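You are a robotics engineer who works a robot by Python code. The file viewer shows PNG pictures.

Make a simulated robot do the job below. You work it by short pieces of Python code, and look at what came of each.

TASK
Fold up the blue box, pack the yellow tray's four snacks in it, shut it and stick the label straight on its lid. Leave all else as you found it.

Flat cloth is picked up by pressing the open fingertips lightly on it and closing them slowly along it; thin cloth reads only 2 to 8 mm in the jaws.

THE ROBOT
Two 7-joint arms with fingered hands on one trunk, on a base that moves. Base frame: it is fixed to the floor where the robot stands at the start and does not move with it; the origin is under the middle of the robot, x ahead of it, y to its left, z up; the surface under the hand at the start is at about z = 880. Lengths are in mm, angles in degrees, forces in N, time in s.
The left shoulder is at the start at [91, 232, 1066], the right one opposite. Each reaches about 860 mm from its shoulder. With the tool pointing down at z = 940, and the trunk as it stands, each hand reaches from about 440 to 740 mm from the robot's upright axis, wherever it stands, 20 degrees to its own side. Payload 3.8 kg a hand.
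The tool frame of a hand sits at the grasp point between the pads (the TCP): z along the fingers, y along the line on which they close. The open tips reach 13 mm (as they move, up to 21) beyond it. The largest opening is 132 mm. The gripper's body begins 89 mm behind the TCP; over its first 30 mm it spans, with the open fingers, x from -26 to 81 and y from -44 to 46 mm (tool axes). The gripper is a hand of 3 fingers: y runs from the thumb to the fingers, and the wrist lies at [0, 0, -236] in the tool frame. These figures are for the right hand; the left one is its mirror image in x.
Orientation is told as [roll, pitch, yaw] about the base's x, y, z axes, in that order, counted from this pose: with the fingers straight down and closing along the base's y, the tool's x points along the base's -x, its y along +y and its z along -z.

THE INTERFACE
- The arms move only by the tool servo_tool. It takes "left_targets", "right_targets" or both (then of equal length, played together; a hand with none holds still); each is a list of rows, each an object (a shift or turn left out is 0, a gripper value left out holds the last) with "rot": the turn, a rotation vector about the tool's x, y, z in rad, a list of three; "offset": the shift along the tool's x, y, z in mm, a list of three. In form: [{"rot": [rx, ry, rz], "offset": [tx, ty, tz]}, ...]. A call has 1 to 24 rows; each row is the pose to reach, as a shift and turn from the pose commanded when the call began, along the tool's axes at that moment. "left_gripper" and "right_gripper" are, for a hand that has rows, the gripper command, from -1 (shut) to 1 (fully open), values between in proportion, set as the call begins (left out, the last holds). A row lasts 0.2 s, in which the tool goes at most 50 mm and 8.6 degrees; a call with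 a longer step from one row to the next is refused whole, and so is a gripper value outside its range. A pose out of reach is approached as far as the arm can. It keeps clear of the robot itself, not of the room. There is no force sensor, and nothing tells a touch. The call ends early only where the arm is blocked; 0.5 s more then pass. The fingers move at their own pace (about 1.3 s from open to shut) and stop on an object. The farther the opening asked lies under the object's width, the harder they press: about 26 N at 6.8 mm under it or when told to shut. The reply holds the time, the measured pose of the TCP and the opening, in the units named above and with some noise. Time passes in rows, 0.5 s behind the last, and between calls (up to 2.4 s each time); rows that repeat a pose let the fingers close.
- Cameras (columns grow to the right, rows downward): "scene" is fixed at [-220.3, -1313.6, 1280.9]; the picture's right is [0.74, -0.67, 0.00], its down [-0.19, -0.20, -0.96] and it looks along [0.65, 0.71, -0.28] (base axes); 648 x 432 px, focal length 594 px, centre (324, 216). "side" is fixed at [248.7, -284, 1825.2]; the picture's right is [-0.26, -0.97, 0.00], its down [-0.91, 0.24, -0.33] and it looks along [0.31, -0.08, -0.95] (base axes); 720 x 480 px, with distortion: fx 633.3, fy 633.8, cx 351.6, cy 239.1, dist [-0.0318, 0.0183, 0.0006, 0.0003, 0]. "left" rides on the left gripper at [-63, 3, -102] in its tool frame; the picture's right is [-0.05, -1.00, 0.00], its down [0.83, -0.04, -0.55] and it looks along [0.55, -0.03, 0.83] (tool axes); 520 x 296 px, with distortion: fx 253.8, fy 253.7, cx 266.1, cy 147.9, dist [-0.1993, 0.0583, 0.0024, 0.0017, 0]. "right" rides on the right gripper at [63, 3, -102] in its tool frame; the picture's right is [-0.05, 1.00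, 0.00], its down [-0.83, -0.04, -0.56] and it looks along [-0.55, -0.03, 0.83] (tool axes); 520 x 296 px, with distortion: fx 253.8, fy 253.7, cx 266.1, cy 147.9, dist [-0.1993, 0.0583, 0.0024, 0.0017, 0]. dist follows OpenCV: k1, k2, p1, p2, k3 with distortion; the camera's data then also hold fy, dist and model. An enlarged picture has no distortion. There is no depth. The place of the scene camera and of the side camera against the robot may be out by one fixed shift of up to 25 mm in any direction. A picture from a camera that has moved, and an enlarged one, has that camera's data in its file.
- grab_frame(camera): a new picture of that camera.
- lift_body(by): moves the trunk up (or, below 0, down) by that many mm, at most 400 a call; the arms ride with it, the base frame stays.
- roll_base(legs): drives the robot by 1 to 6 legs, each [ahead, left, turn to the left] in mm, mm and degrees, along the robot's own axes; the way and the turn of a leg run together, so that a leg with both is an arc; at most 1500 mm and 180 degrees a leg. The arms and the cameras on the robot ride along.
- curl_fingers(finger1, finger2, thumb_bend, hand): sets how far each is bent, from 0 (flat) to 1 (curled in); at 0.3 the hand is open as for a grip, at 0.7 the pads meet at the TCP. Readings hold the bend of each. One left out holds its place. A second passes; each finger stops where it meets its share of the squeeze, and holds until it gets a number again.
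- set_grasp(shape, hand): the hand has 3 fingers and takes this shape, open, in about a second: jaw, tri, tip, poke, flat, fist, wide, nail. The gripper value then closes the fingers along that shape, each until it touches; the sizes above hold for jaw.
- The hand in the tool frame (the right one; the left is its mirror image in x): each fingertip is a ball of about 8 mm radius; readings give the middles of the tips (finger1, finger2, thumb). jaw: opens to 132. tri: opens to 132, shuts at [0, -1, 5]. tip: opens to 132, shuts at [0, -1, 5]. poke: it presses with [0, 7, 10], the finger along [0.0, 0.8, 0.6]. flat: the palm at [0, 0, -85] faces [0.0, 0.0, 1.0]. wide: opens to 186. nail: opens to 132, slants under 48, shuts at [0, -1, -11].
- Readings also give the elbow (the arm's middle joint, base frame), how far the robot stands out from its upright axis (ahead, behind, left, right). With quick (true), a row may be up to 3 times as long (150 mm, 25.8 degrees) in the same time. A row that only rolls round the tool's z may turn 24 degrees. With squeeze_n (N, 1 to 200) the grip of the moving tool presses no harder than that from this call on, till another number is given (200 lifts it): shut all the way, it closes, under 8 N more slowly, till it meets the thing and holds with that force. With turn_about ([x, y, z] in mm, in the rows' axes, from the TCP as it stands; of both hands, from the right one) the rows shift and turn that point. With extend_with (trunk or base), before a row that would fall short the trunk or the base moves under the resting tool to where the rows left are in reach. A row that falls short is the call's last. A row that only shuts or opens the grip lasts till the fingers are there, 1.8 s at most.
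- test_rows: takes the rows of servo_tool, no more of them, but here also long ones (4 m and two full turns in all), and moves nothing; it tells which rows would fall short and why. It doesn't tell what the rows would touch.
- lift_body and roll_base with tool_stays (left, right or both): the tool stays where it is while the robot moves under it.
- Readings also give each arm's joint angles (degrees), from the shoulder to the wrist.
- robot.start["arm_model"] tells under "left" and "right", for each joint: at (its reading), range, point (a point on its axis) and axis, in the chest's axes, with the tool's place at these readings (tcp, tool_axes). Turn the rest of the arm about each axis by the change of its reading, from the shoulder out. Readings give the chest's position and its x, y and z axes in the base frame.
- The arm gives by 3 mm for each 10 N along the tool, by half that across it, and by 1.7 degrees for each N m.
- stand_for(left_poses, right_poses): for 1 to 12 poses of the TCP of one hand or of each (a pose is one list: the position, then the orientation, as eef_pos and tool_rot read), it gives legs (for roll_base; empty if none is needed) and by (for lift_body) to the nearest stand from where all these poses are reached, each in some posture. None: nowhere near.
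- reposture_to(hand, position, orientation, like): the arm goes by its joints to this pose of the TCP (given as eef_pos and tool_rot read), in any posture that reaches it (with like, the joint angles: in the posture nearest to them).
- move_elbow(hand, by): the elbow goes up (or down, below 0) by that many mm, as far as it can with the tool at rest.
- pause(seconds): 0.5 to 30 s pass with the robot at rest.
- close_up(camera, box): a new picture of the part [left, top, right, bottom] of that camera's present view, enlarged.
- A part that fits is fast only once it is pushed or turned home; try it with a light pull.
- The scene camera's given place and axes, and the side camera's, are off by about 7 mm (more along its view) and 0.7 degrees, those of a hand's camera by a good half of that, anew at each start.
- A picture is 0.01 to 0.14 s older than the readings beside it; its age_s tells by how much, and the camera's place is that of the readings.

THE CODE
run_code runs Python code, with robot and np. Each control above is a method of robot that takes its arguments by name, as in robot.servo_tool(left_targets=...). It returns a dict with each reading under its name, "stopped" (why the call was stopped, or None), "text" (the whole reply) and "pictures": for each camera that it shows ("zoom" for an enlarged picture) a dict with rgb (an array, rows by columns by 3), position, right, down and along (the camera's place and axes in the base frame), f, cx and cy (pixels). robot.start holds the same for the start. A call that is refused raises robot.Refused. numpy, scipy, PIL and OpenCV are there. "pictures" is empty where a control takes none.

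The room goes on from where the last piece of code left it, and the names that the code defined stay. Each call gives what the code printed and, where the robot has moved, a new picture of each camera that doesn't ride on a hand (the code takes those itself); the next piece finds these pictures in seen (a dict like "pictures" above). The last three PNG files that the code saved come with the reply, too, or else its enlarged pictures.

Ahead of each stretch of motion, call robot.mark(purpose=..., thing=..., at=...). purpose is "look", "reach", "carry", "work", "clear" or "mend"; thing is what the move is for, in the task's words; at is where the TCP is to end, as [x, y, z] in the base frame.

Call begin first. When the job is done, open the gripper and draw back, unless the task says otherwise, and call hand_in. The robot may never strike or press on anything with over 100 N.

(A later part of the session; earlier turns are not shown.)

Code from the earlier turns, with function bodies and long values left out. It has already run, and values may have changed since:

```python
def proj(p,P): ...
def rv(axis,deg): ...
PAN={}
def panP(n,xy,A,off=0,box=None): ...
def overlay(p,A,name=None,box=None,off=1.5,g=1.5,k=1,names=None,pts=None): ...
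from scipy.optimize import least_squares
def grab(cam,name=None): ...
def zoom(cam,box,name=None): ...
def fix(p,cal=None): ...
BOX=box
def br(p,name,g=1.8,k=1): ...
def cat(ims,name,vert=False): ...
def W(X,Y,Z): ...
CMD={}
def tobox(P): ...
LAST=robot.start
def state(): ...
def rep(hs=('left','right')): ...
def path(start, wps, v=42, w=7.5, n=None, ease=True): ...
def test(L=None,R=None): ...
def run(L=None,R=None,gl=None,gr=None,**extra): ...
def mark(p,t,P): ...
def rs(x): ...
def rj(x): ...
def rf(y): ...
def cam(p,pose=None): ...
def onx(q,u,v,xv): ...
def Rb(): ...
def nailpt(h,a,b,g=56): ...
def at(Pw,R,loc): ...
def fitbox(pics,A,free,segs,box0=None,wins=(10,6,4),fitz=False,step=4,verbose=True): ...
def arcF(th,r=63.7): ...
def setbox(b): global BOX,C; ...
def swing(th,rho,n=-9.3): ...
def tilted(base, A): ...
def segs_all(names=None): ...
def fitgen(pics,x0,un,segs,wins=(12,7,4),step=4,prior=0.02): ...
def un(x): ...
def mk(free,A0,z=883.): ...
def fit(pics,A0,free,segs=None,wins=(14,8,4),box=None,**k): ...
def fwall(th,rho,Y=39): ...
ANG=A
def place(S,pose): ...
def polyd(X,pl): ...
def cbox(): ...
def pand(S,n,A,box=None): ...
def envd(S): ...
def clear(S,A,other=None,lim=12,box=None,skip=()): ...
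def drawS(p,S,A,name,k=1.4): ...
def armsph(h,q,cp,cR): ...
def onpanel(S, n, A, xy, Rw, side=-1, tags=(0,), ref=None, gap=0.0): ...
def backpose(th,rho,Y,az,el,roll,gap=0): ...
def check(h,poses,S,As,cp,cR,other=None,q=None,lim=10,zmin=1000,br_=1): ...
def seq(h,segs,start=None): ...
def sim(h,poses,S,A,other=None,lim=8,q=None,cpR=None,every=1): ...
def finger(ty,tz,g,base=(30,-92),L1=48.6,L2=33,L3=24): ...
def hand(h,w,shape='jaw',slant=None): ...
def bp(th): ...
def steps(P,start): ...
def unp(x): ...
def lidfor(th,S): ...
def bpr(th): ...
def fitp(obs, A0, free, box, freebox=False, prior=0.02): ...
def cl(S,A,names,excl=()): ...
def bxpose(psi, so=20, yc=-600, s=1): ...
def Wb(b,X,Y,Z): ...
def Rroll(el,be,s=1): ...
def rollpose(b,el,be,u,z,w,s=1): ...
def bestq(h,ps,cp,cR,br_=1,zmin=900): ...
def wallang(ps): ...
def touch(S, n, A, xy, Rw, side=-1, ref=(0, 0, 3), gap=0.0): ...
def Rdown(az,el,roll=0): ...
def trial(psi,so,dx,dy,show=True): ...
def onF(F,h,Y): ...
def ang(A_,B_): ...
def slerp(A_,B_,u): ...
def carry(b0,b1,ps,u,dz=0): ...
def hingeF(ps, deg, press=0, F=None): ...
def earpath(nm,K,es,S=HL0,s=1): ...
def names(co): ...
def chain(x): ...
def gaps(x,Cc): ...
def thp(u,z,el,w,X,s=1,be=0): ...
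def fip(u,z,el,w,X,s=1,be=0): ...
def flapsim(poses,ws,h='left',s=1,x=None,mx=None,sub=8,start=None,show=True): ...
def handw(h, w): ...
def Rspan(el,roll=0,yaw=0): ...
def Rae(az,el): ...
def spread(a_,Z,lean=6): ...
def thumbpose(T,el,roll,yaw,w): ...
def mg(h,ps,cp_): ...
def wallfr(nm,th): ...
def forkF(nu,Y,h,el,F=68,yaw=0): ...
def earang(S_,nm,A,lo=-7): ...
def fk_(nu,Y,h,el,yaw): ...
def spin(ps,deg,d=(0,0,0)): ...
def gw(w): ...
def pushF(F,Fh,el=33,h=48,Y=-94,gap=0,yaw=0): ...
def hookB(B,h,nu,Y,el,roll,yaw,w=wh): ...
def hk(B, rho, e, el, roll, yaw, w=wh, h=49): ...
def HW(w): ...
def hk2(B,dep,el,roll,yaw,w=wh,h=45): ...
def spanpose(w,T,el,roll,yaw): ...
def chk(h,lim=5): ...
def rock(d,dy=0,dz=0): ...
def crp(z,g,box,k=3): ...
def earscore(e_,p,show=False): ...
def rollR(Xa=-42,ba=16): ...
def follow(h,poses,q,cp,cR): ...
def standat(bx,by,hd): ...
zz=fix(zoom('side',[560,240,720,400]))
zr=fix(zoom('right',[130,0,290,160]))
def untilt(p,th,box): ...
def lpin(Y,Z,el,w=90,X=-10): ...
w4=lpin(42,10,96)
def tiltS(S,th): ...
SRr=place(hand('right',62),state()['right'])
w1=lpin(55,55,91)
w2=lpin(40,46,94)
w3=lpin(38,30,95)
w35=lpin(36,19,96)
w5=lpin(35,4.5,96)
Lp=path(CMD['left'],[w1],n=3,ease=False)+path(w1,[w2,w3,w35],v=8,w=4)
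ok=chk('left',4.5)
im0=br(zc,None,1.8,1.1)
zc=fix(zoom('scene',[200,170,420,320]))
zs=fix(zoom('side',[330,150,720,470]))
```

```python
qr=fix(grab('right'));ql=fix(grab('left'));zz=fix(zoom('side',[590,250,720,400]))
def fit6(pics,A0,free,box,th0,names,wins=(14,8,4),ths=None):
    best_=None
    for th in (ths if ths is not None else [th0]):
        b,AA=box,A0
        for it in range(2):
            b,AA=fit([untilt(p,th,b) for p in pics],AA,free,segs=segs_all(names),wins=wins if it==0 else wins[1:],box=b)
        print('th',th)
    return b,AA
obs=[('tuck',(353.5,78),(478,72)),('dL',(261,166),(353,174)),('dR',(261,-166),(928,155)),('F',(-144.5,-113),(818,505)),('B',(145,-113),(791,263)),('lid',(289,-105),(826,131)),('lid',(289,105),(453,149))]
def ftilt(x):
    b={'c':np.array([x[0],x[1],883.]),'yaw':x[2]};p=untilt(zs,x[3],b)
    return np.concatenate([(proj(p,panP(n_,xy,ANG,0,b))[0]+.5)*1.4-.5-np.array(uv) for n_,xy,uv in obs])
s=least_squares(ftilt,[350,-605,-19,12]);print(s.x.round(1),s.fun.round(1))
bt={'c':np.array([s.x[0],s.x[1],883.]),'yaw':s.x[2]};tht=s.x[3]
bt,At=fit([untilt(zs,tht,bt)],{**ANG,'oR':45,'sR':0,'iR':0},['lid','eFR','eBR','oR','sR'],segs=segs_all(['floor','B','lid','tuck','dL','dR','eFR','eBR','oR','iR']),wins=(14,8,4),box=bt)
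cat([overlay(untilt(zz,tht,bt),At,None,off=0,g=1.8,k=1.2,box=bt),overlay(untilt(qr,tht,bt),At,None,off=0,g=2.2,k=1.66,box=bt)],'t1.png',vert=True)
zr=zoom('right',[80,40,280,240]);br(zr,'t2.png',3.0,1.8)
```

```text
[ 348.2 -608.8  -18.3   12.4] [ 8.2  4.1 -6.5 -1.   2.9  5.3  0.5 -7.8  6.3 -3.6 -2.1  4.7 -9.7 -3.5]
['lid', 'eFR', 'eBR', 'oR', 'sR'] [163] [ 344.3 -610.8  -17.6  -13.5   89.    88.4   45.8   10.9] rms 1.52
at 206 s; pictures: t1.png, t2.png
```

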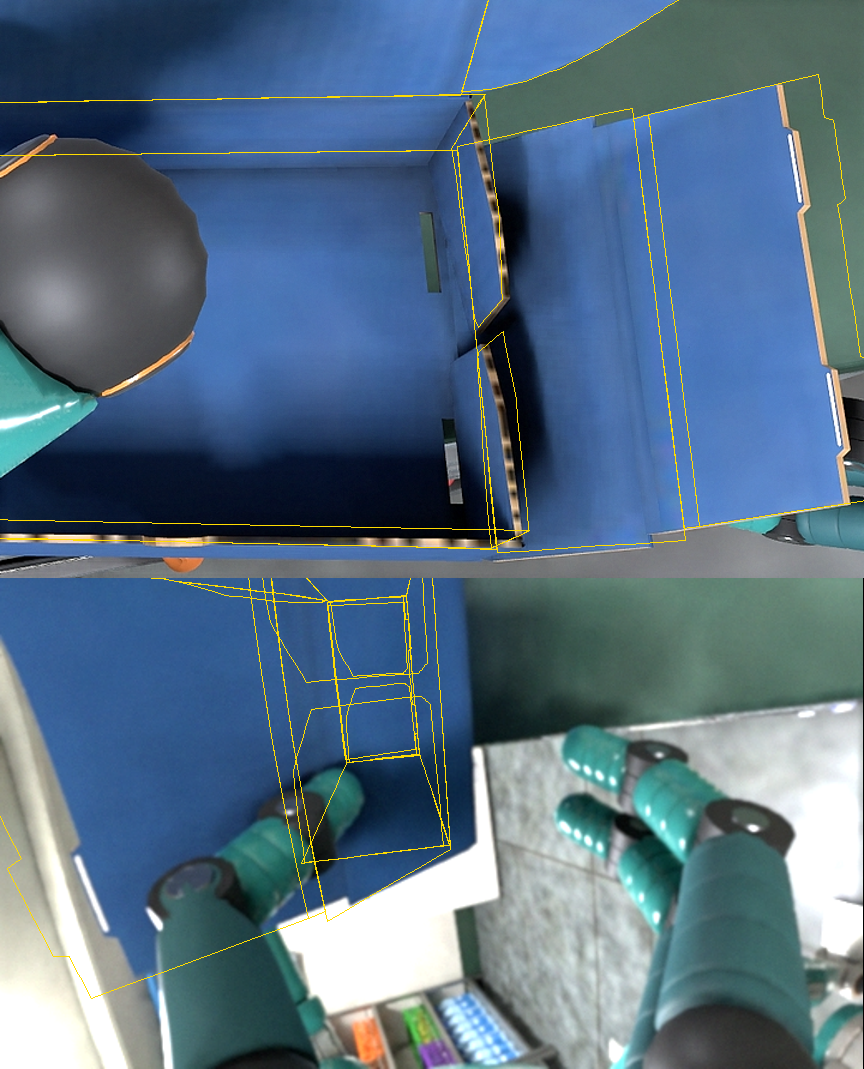

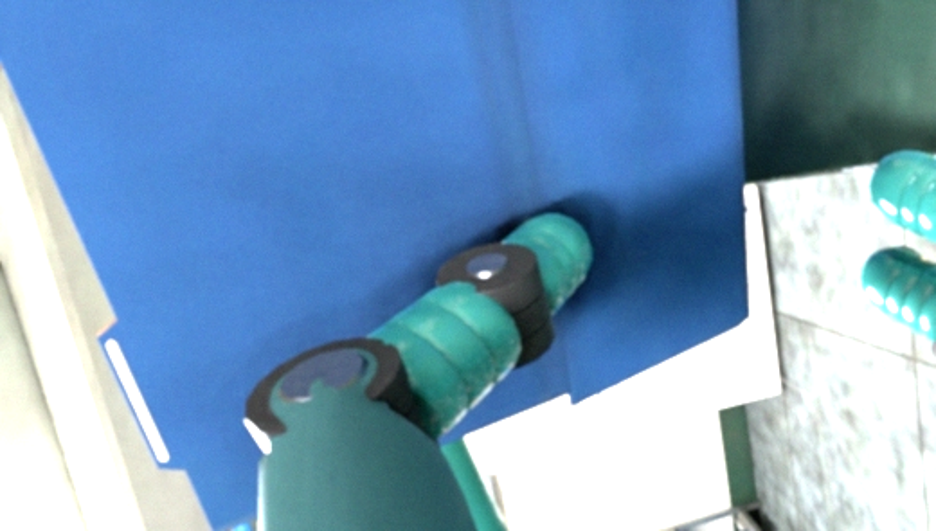

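```python
pu=thp(62,100,62,62,-20,-1,9)
R1=path(CMD['right'],[pu],v=30,w=7.5,ease=False);print(len(R1))
SL=place(hand('left',90),state()['left']);q=sim('right',R1,hand('right',62),{**ANG,'oR':0,'sR':0,'iR':0},other=SL,lim=15,every=5)
r=test(R=R1)
mark('mend','right side wall of the blue box',pu[0]);r=run(R=R1);ok=chk('left',3.2);chk('right')
zc=fix(zoom('scene',[200,170,420,320]));im0=br(zc,None,1.8,1.1)
if ok:
    mark('mend','blue box',w5[0]);run(L=path(CMD['left'],[lpin(35,11,96)],n=2,ease=False));ok=chk('left',3.5);chk('right')
    if ok: run(L=path(CMD['left'],[w5],n=1,ease=False));rep()
zc=fix(zoom('scene',[200,170,420,320]));zs=fix(zoom('side',[330,150,720,470]))
cat([im0,br(zc,None,1.8,1.1)],'t1.png')
overlay(zs,{**ANG,'oR':55,'sR':15,'iR':15},'zs.png',off=0,g=1.5,k=1.4)
qr=fix(grab('right'));br(qr,'r.png',2.0,1.6)
```

```text
6
r 0 [ -21. -199.   73.] [ 92 100 -70 120 -27  27 -70]  
r 5 [ -21. -215.   85.] [111  90 -67 118 -71  65 -22]  
6 rows: every row is in reach
right fingertips at the last pose, as now bent (base frame): [[256.0, -817.0, 943.0], [235.0, -806.0, 939.0], [270.0, -748.0, 979.0]]
NOTE ["right joints allow a turn about the tool's z of: [200.0, -150.0]"]
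left lag [0.3 0.4 0.1] w 89.8 [0.43, 0.43, 0.43] [[2.4, 141.2, 30.0], [-21.3, 143.1, 29.2], [-9.4, 36.0, 19.9]]
right lag [-1.3 -0.1  0.5] w 63.3 [0.51, 0.51, 0.51] [[-9.1, -248.2, 65.2], [-32.6, -246.4, 61.0], [-21.3, -176.5, 100.4]]
NOTE ["left joints allow a turn about the tool's z of: [130.0, -210.0]"]
left lag [0.1 0.3 1.8] w 88.9 [0.43, 0.43, 0.43] [[2.3, 140.0, 23.9], [-21.3, 141.9, 23.0], [-9.8, 37.0, 14.3]]
right lag [-1.5  0.2  0.4] w 61.5 [0.51, 0.51, 0.51] [[-9.4, -248.0, 65.1], [-32.8, -246.2, 60.9], [-22.1, -178.7, 101.2]]
NOTE ["left joints allow a turn about the tool's z of: [130.0, -210.0]"]
t 209.1 stopped None base [-208.1, -519.0, -10.0] chest [-166.9, -526.1, 1061.4]
left tcp [ 375.7 -502.7  901.7] rpy [  4.7  -5.2 -21.8] lag [0.2 0.1 8.1] rotlag [-1.3  0.3 -0.1] w 89.7 jaw [0.43, 0.43, 0.43]
   q [124.  54. -83.  90. -84.  88. -40.] elbow [228.4, -241.2, 1144.2] tips [[-12.2, 51.5, 5.3], [11.5, 53.3, 4.3], [-0.4, -52.5, 4.3]] 
   tips in box [[2.5, 139.8, 22.7], [-21.2, 141.8, 21.7], [-9.6, 36.2, 14.2]]
right tcp [ 255.5 -781.8  964.6] rpy [-28.2   8.  154.6] lag [-0.6 -0.6  0.4] rotlag [-0.1 -0.   0.1] w 62.2 jaw [0.51, 0.51, 0.52]
   q [118.  91. -75. 118. -70.  62. -23.] elbow [-48.1, -1060.1, 1150.9] tips [[12.2, 38.7, 4.7], [-11.7, 39.1, 5.5], [0.2, -40.8, 5.0]] 
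   tips in box [[-8.2, -248.4, 65.1], [-31.7, -246.7, 60.9], [-20.2, -177.1, 100.4]]
at 209 s; pictures: scene, side, t1.png, zs.png, r.png
```

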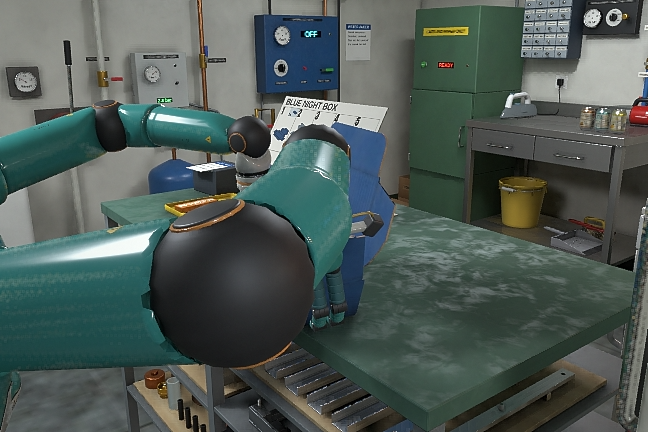

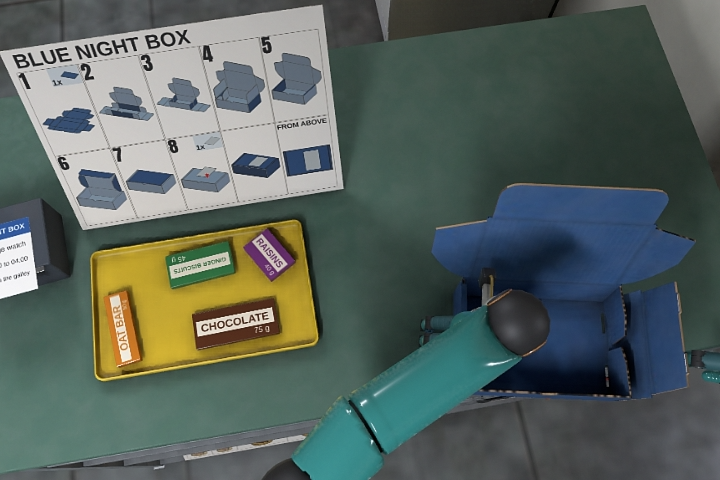

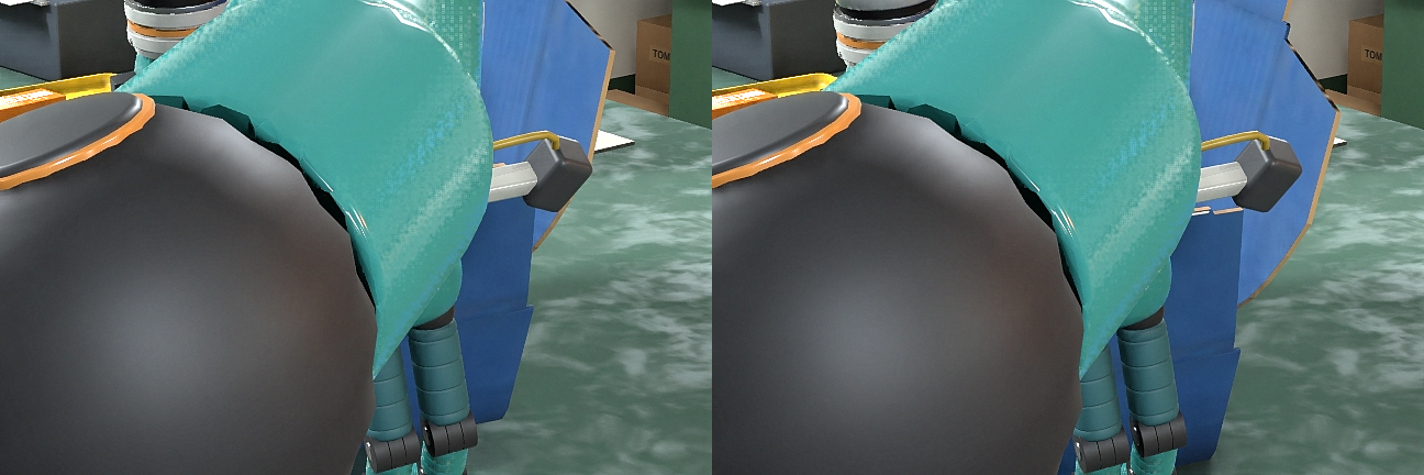

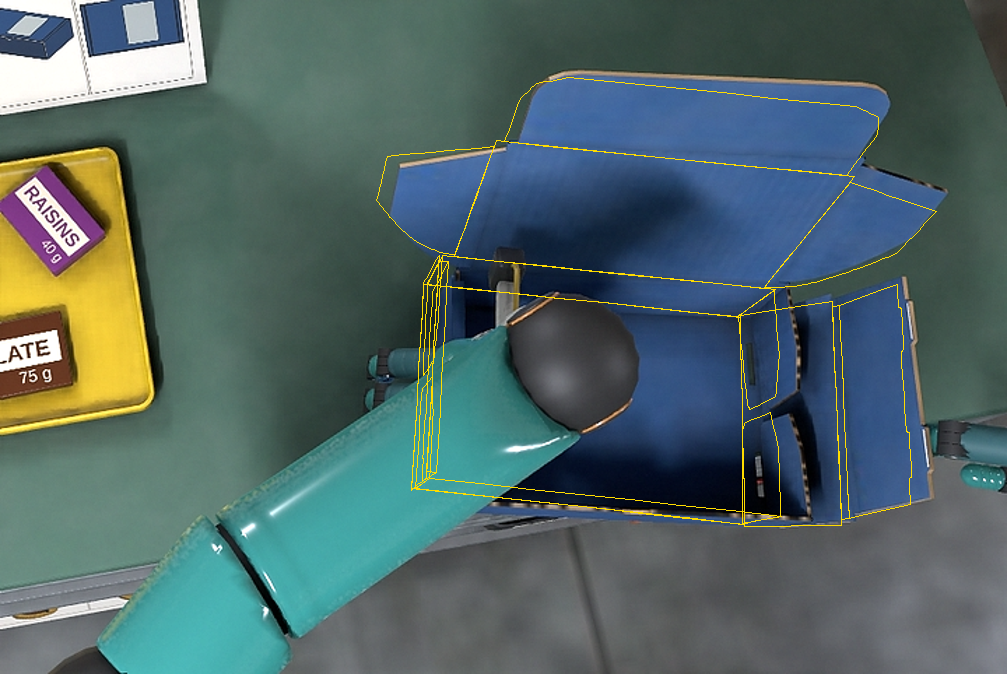

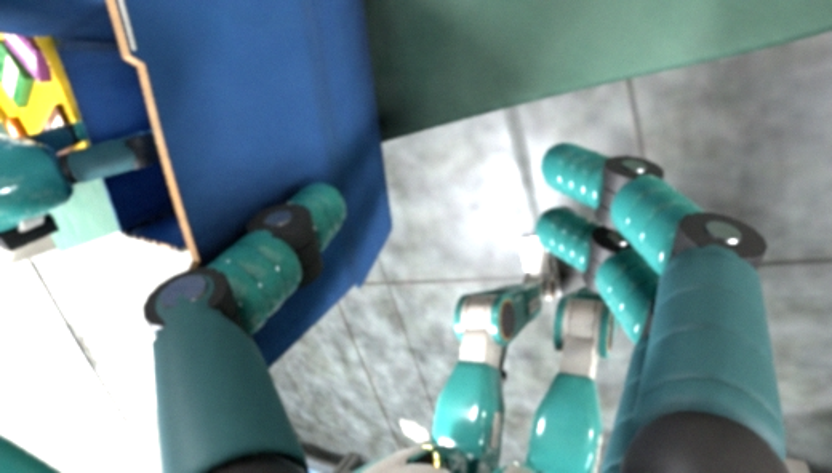

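```python
b0={'c':np.array([351,-603,883.]),'yaw':-19.5}
b10,A10=fit([zs],{**ANG,'oR':60,'sR':9,'iR':9},['B','lid','eFR','eBR','oR','sR'],segs=segs_all(['floor','B','lid','tuck','dL','dR','eFR','eBR','oR','iR']),wins=(14,8,4),box=b0)
overlay(zs,A10,'zs.png',off=0,g=1.5,k=1.4,box=b10);overlay(qr,A10,'r.png',off=0,g=2.0,k=1.6,box=b10)
setbox(b10);print(tobox(state()['left_w']).round(1),tobox(state()['right_w']).round(1))
```

```text
['B', 'lid', 'eFR', 'eBR', 'oR', 'sR'] [196] [ 342.9 -600.3  -17.9   85.5  -11.1   90.6   86.9   67.8    4. ] rms 0.52
[[ 17.  153.7  22.7]
 [ -6.5 157.1  21.7]
 [ -1.1  51.   14.2]] [[ -16.5 -233.2   65.1]
 [ -39.9 -230.1   60.9]
 [ -24.3 -161.4  100.4]]
at 209 s; pictures: zs.png, r.png
```

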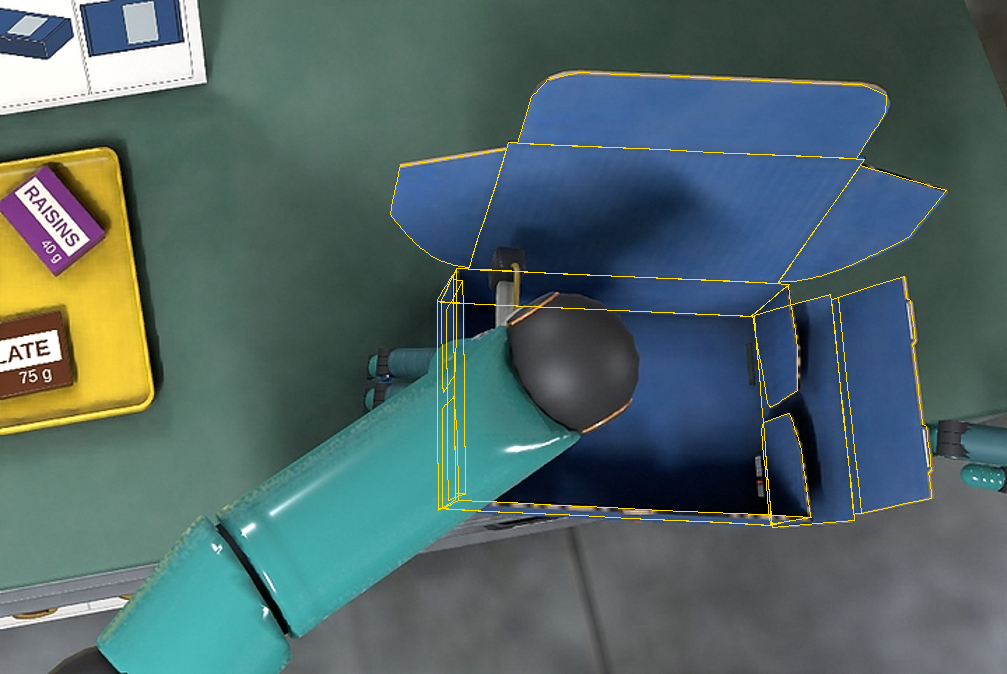

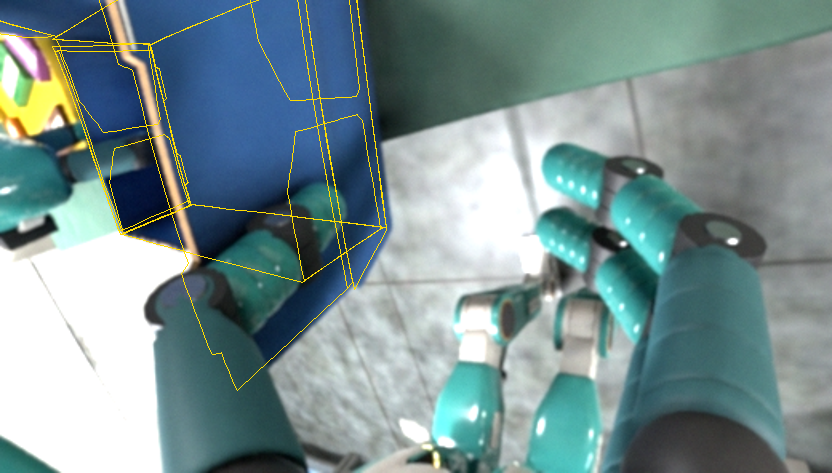

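```python
ANG.update(B=85.5,F=88.5,eFR=90,eBR=87,oR=68,sR=6,iR=6)
wp=[thp(34,109,48,62,-18,-1,8),thp(14,115,38,62,-12,-1,6),thp(-10,113,35,62,-9,-1,5),fip(11,44,36,62,-8,-1,5),fip(10.5,43,45,62,-8,-1,5),fip(10.5,42,55,62,-8,-1,5)]
xs,mxR=flapsim(wp,[62]*len(wp),h='right',s=-1,x=[68,6,6],mx=[68,8,8],start=CMD['right'])
SL=place(hand('left',90),state()['left'])
q=sim('right',wp,hand('right',62),[{**ANG,'oR':x[0],'sR':x[1],'iR':x[2]} for x in xs],other=SL,lim=13)
R1=path(CMD['right'],wp,v=16,w=5.5);r=test(R=R1)
if 'short' not in r['text']:
    mark('work','right side wall of the blue box',R1[-1][0]);run(R=R1);rep()
    zs=fix(zoom('side',[330,150,720,470]))
    b11,A11=fit([zs],{**ANG,'oR':90,'sR':45,'iR':45},['B','lid','sR'],segs=segs_all(['floor','B','lid','tuck','dL','dR','oR','iR']),wins=(10,6,4),box=BOX)
    overlay(zs,A11,'zs.png',off=0,g=1.5,k=1.4,box=b11);qr=fix(grab('right'));overlay(qr,A11,'r.png',off=0,g=2.0,k=1.6,box=b11)
```

```text
[61. 24. 21.] 106 ['i:th'] gap -0.0
[62. 34. 30.] 125 ['i:th'] gap -0.0
[63. 42. 39.] 144 ['i:th', 'o:f2'] gap -0.0
[89. 33. 30.] 151 ['i:th', 'o:f2'] gap -0.1
[89. 40. 36.] 165 ['i:th', 'o:f2'] gap -0.0
[89. 47. 43.] 180 ['i:th', 'o:f2'] gap -0.0
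r 0 [ -19. -182.   86.] [108  93 -71 115 -58  51 -38]  iR:th -2.2, iR:thumb 3.0
r 1 [ -12. -158.   86.] [101  91 -67 112 -48  44 -48]  iR:th -1.8, iR:thumb 4.9
r 2 [  -9. -132.   83.] [ 99  87 -66 111 -48  41 -48]  oR:f2 -0.0, oR:fing 3.9, sR:f1 8.9, sR:fing 8.7, iR:th -0.0, iR:thumb 5.3
r 3 [  -8. -108.   78.] [101  83 -67 111 -53  41 -42]  eFR:f2 3.4, eFR:fing 8.5, eBR:f1 2.2, eBR:fing 7.2, oR:f2 -0.1, oR:fing 5.1, iR:th -0.0, iR:thumb 5.3
r 4 [  -8. -102.   74.] [108  79 -70 110 -63  48 -31]  eFR:f2 3.0, eFR:fing 7.8, eBR:f1 1.6, eBR:fing 6.3, oR:f2 -0.0, oR:fing 4.8, iR:th -0.0, iR:thumb 5.3
r 5 [ -8. -97.  68.] [114  74 -72 108 -70  58 -23]  eFR:f2 3.1, eFR:fing 7.4, eBR:f1 1.5, eBR:fing 5.7, oR:f2 -0.0, oR:fing 4.2, iR:th -0.0, iR:thumb 5.2
13 rows: every row is in reach
right fingertips at the last pose, as now bent (base frame): [[308.0, -722.0, 922.0], [286.0, -713.0, 919.0], [317.0, -655.0, 967.0]]
NOTE ["right joints allow a turn about the tool's z of: [240.0, -150.0]"]
t 212.0 stopped None base [-208.1, -519.0, -10.0] chest [-167.3, -527.4, 1059.4]
left tcp [ 376.  -502.   901.5] rpy [  4.7  -5.2 -21.7] lag [0.5 0.8 7.9] rotlag [-1.3  0.3 -0. ] w 90.7 jaw [0.43, 0.43, 0.42]
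   q [125.  55. -85.  90. -83.  87. -40.] elbow [226.2, -236.4, 1143.8] tips [[-12.2, 51.5, 5.3], [11.5, 53.3, 4.3], [0.6, -53.7, 4.9]] 
   tips in box [[17.0, 154.5, 22.5], [-6.6, 157.8, 21.5], [-2.0, 50.7, 13.2]]
right tcp [ 305.  -688.7  949.4] rpy [-35.2   4.1 159. ] lag [-0.1  1.2  2. ] rotlag [ 0.1 -0.  -0.2] w 62.4 jaw [0.51, 0.51, 0.51]
   q [123.  76. -83. 108. -65.  53. -25.] elbow [27.5, -1015.5, 1149.2] tips [[12.2, 38.7, 4.7], [-11.4, 39.7, 5.5], [-0.3, -40.0, 4.4]] 
   tips in box [[3.5, -125.4, 45.2], [-19.9, -124.5, 42.3], [-8.7, -60.5, 89.8]]
['B', 'lid', 'sR'] [141] [ 342.7 -600.4  -17.9   85.3  -11.    41.4] rms 0.58
at 212 s; pictures: scene, side, zs.png, r.png
```

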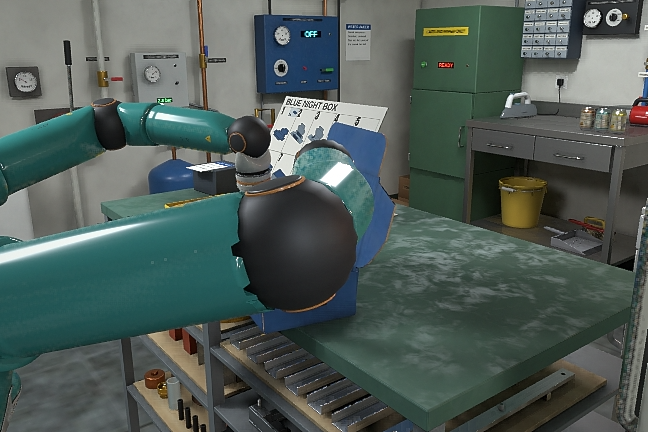

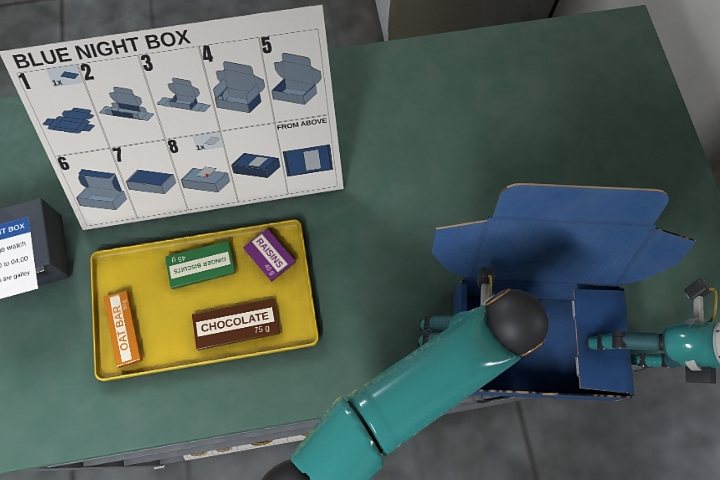

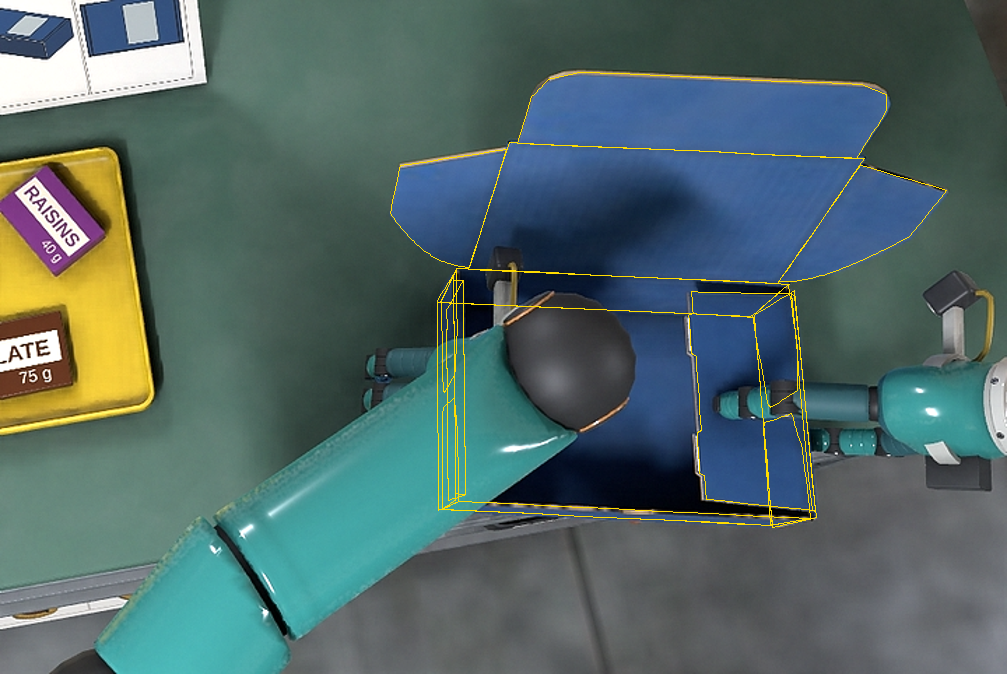

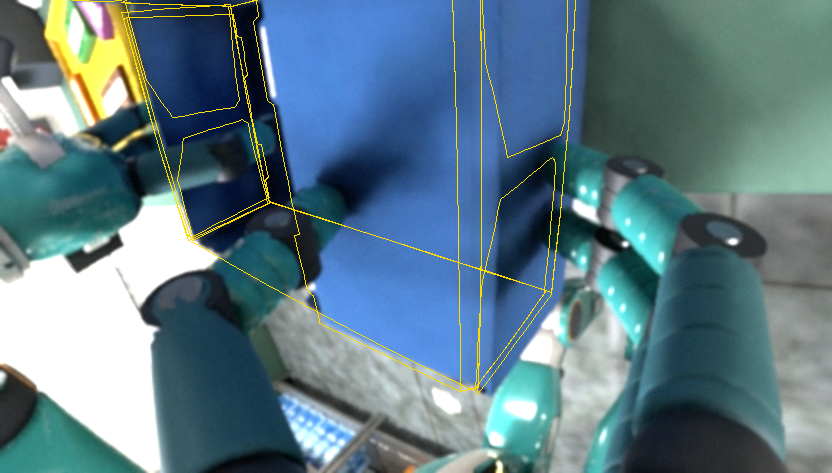

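```python
setbox(b11)
c1=fip(17,43,68,62,-8,-1,5); c2=fip(17.5,41,82,44,-8,-1,5); c3=fip(15,37,95,26,-8,-1,5)
sim('right',[c1,c2,c3],[hand('right',w) for w in(62,44,26)],{**ANG,'oR':85,'sR':80,'iR':80},other=SL,lim=6)
r=test(R=[c1,c2,c3,fip(8,36,84,9,-8,-1,5),fip(8,30,104,9,-8,-1,5)])
mark('work','right inner wall of the blue box',c3[0]);pics=[]
for c,w in((c1,None),(c2,44),(c3,26)):
    run(R=path(CMD['right'],[c],v=16,w=6,ease=False),gr=w)
    if not chk('right'): break
zs=fix(zoom('side',[520,250,680,420]));qr=fix(grab('right'));ql=fix(grab('left'))
A={**ANG,'oR':82,'sR':82,'iR':80}
overlay(zs,A,'zs.png',off=0,g=1.8,k=1.3);cat([overlay(qr,A,None,off=0,g=2.0,k=1.6),br(ql,None,2.0,1.6)],'r.png',vert=True)
```

```text
r 0 [ -8. -98.  62.] [125  68 -82 104 -72  67 -19]  oR:f2 3.7
r 1 [  -8. -104.   50.] [128  60 -84  99 -76  79 -15]  oR:f2 4.6
r 2 [  -8. -109.   40.] [131  53 -88  94 -78  89 -14]  eBR:f1 4.9, oR:f1 2.4, oR:fing 3.9, iR:th -2.1, iR:thumb 2.6
5 rows: every row is in reach
right fingertips at the last pose, as now bent (base frame): [[301.0, -744.0, 916.0], [278.0, -738.0, 914.0], [313.0, -667.0, 897.0]]
NOTE ["right joints allow a turn about the tool's z of: [220.0, -150.0]"]
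right lag [-0.  -0.3  1.5] w 61.8 [0.51, 0.51, 0.52] [[4.1, -133.1, 45.8], [-19.6, -131.7, 43.9], [-7.9, -59.9, 74.0]]
NOTE ["right joints allow a turn about the tool's z of: [210.0, -150.0]"]
right lag [ 0.2  2.1 -0.2] w 48.6 [0.58, 0.58, 0.53] [[2.9, -129.5, 41.1], [-20.4, -129.0, 40.3], [-8.1, -65.6, 51.1]]
NOTE ["right joints allow a turn about the tool's z of: [210.0, -160.0]"]
right lag [-1.   1.7 -0.1] w 31.7 [0.63, 0.63, 0.59] [[2.4, -128.1, 38.4], [-21.9, -128.3, 36.1], [-9.9, -82.2, 34.1]]
at 216 s; pictures: scene, side, zs.png, r.png
```

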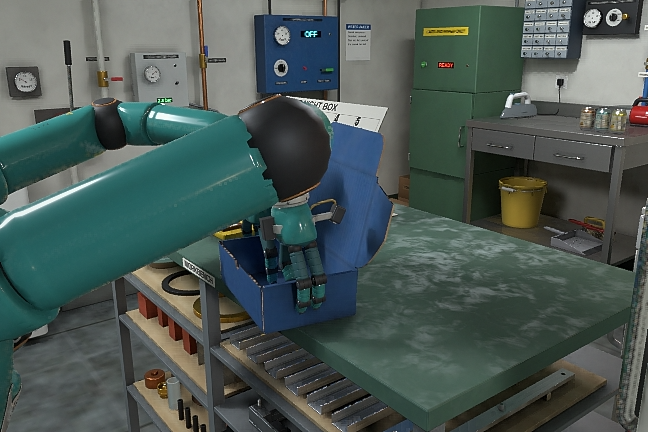

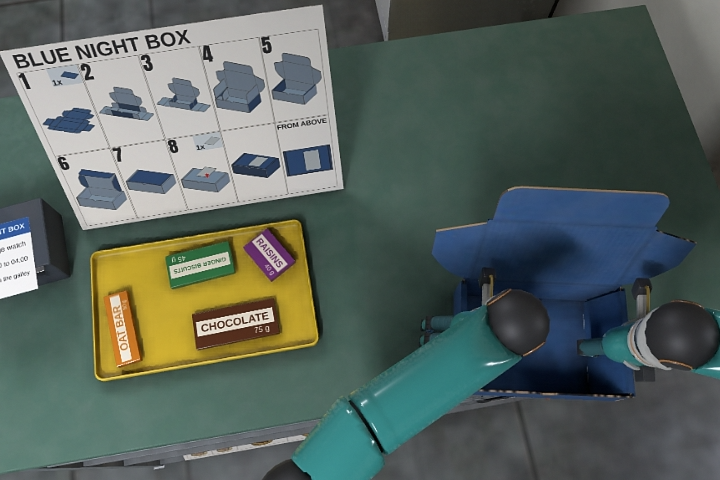

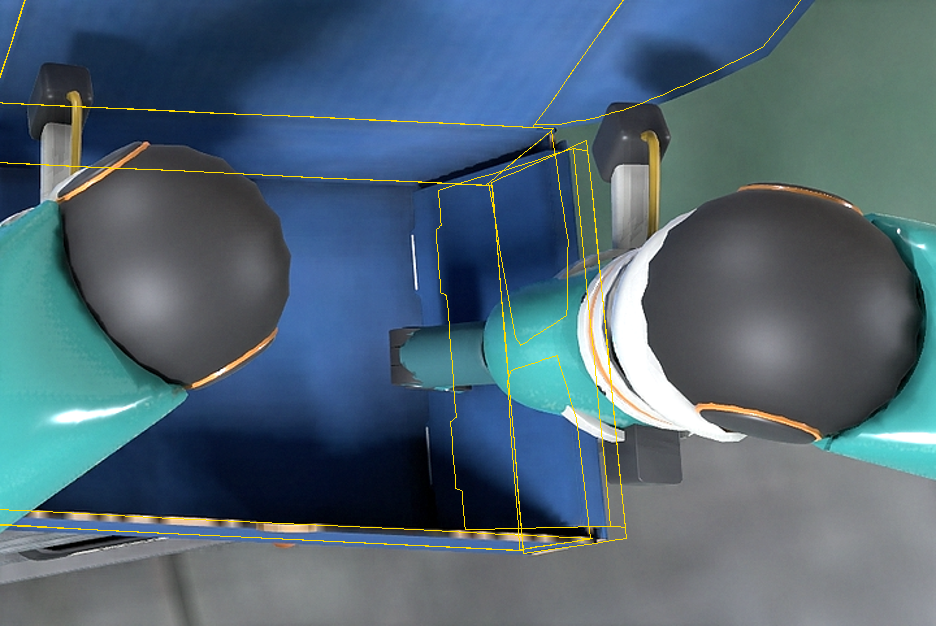

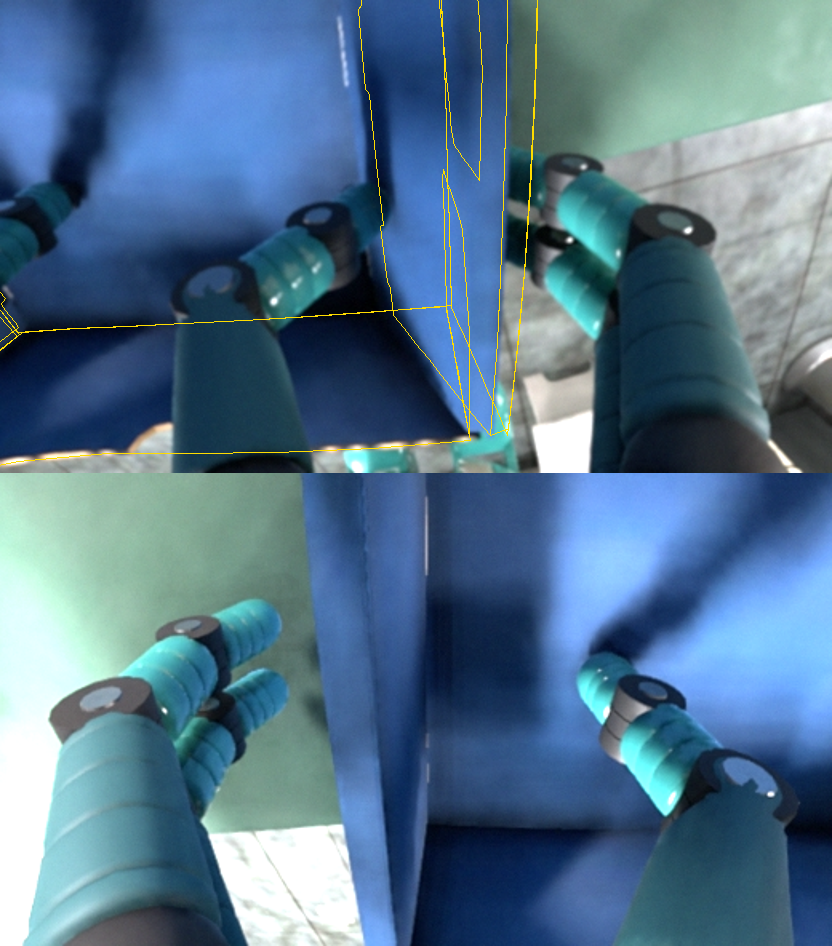

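```python
c4=fip(12,37,94,19,-8,-1,5);c5=fip(9.3,37.5,85,9,-8,-1,5)
R1=path(CMD['right'],[c4],n=2,ease=False)+path(c4,[c5],n=4,ease=False)+[c5]*2
mark('work','right inner wall of the blue box',c5[0]);run(R=R1,gr=0,squeeze_n=26);chk('right')
za=fix(zoom('side',[560,280,640,400]));w_=LAST['right_grip_width'];tp=state()['right_tips'];gap=tp[:2,1].mean()-tp[2,1];print('gap',gap)
if gap<23.5:
    c6=fip(9.3,36,95,9,-8,-1,5);c7=fip(9.3,28.5,103,9,-8,-1,5)
    run(R=path(c5,[c6,c7],n=5,ease=False));rep()
zb=fix(zoom('side',[560,280,640,400]));cat([br(za,None,2.2,1.2),br(zb,None,2.2,1.2)],'zs.png')
qr=fix(grab('right'));br(qr,'r.png',2.0,1.6)
```

```text
NOTE ["right joints allow a turn about the tool's z of: [210.0, -150.0]"]
right lag [-1.3 -0.4 -1. ] w 15.6 [0.68, 0.68, 0.64] [[2.5, -125.3, 38.7], [-21.4, -125.1, 36.0], [-9.2, -96.0, 40.9]]
gap 29.35
at 218 s; pictures: scene, side, zs.png, r.png
```

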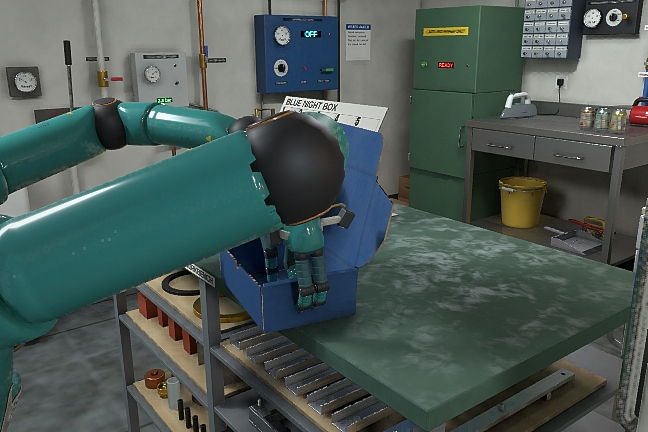

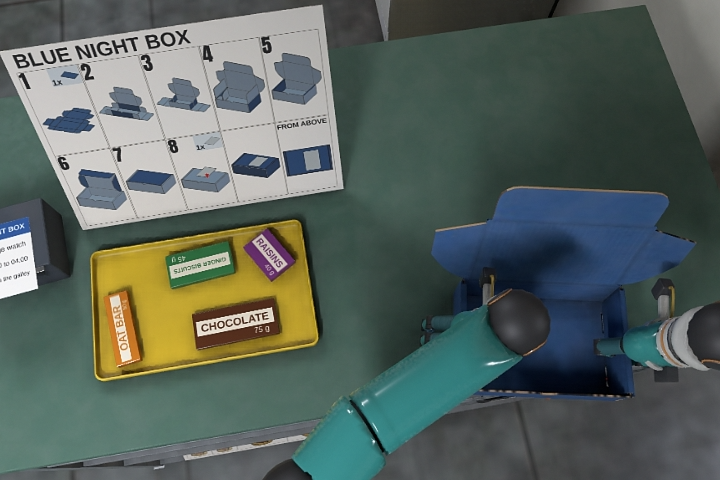

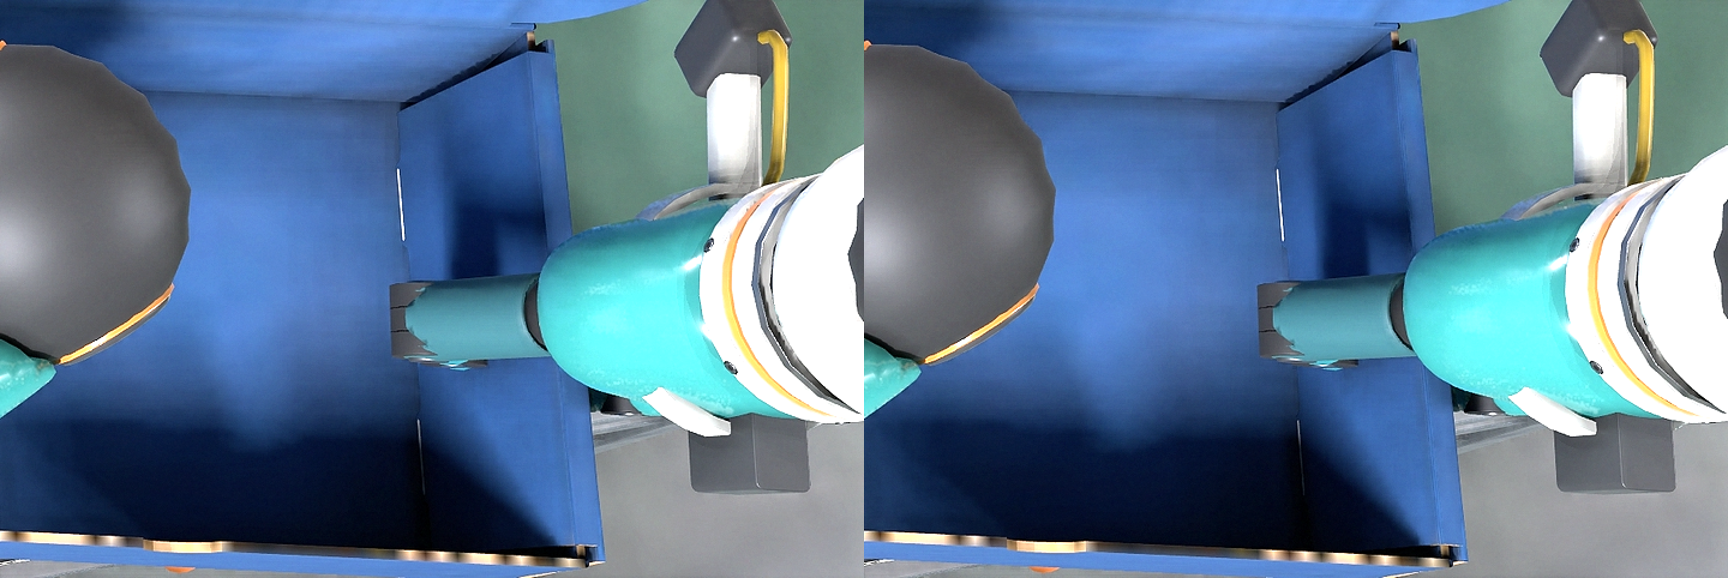

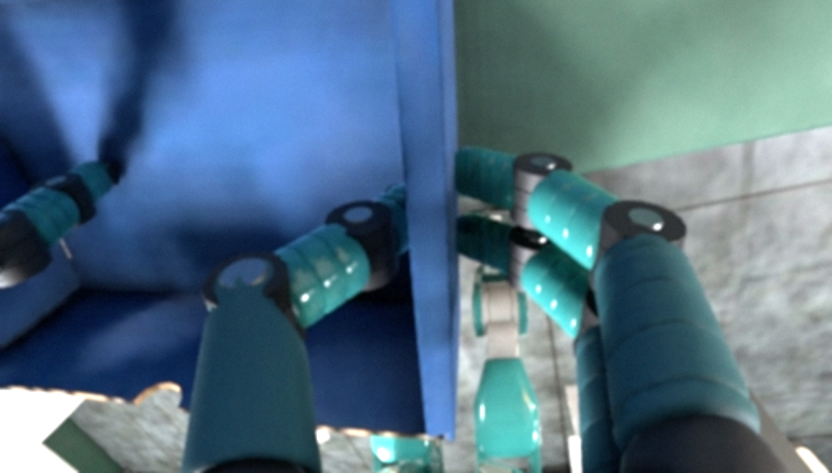

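```python
zb=fix(zoom('side',[560,280,640,400]));qr2=fix(grab('right'))
bb_,AA_=fit([zb],{**ANG,'oR':90,'sR':86,'iR':86},['B','sR','iR'],segs=segs_all(['floor','B','oR','iR','sR']),wins=(10,6,4),box=BOX)
cat([br(za,None,2.2,1.2),overlay(zb,{**ANG,'oR':90,'sR':90,'iR':90},None,off=0,g=2.2,k=1.2)],'zs.png')
cat([br(qr,None,2.0,1.6),overlay(qr2,{**ANG,'oR':90,'sR':90,'iR':90},None,off=0,g=2.0,k=1.6)],'r.png',vert=True)
```

```text
['B', 'sR', 'iR'] [2] [ 346.  -601.1  -19.8   85.5   90.7   90.8] rms 0.02
at 218 s; pictures: zs.png, r.png
```

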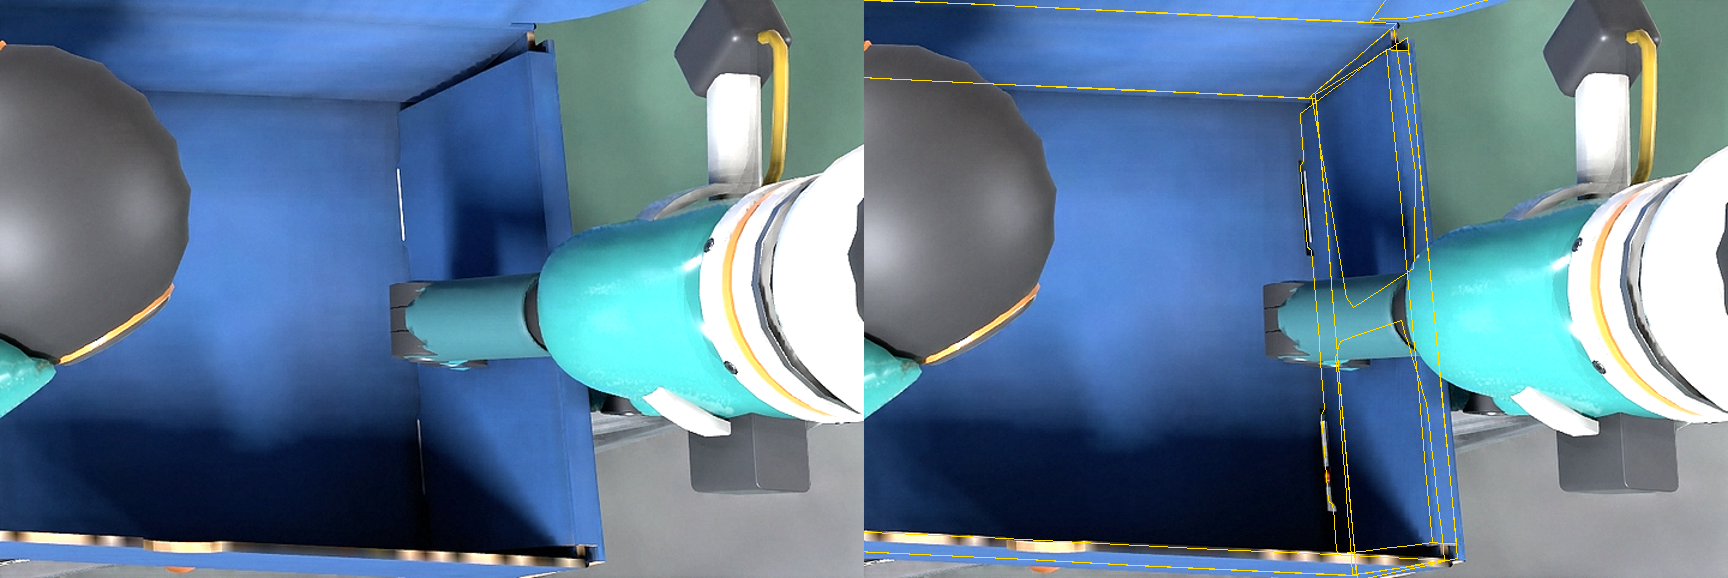

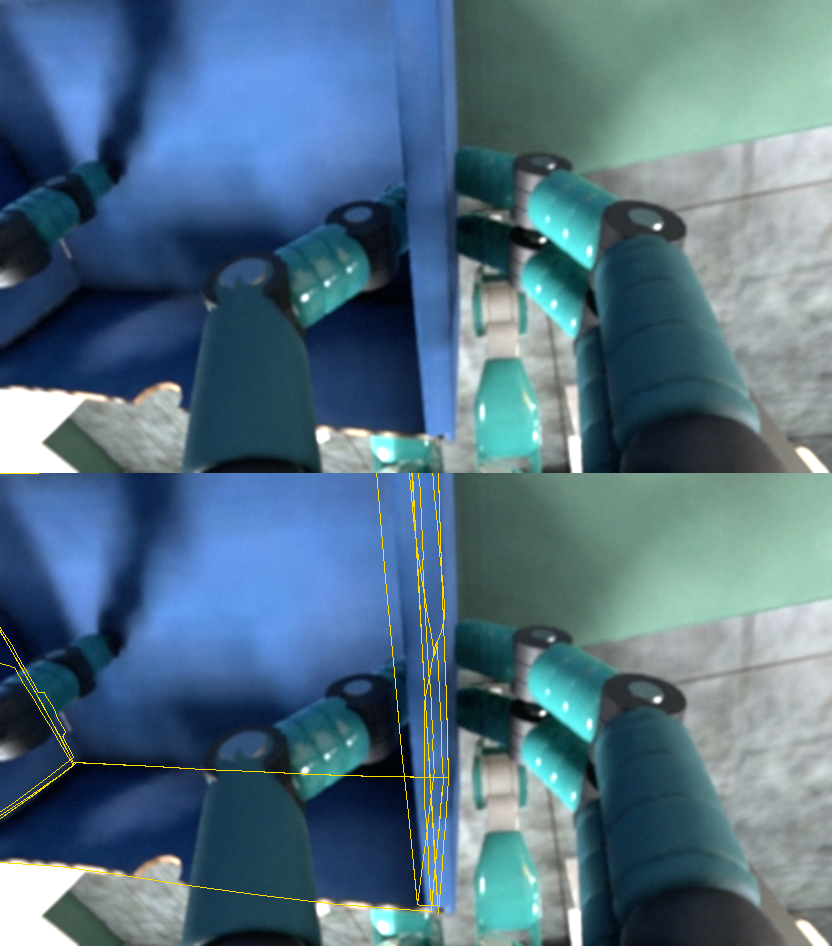

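```python
c6=fip(8.5,36,95,9,-8,-1,5);c7=fip(8.5,28,104,9,-8,-1,5)
mark('work','right inner wall of the blue box',c7[0]);run(R=path(CMD['right'],[c6,c7],n=5,ease=False));rep()
z1=fix(zoom('side',[575,295,625,345]));z2=fix(zoom('side',[575,350,625,400]))
cat([br(z1,None,2.4,1.0),br(z2,None,3.2,1.0)],'zs.png')
qr=fix(grab('right'));ql=fix(grab('left'));cat([br(qr,None,2.0,1.6),br(ql,None,2.0,1.6)],'r.png',vert=True)
```

```text
NOTE ["right joints allow a turn about the tool's z of: [200.0, -160.0]"]
t 219.8 stopped None base [-208.0, -519.0, -10.0] chest [-167.5, -526.7, 1059.9]
left tcp [ 375.3 -503.3  900.6] rpy [  4.7  -5.4 -21.5] lag [-0.2 -0.5  7. ] rotlag [-1.4  0.1  0.2] w 89.5 jaw [0.43, 0.43, 0.43]
   q [125.  55. -85.  90. -83.  87. -39.] elbow [231.4, -240.0, 1144.7] tips [[-12.2, 51.5, 5.3], [11.5, 53.3, 4.3], [-0.1, -54.5, 4.3]] 
   tips in box [[16.7, 153.3, 21.7], [-6.8, 156.5, 20.6], [-1.3, 48.5, 12.9]]
right tcp [ 300.1 -704.8  918.3] rpy [ 13.9   5.4 163.1] lag [-0.7 -1.7  9.5] rotlag [-0.  -0.6 -0.2] w 11.3 jaw [0.68, 0.69, 0.67]
   q [139.  46. -99.  90. -74.  90. -14.] elbow [116.9, -874.7, 1196.0] tips [[12.5, 10.8, 5.1], [-12.7, 10.6, 4.5], [-0.2, -8.4, -0.6]] 
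   tips in box [[4.3, -124.0, 38.1], [-20.9, -124.0, 36.3], [-8.8, -104.2, 37.9]]
at 220 s; pictures: scene, side, zs.png, r.png
```

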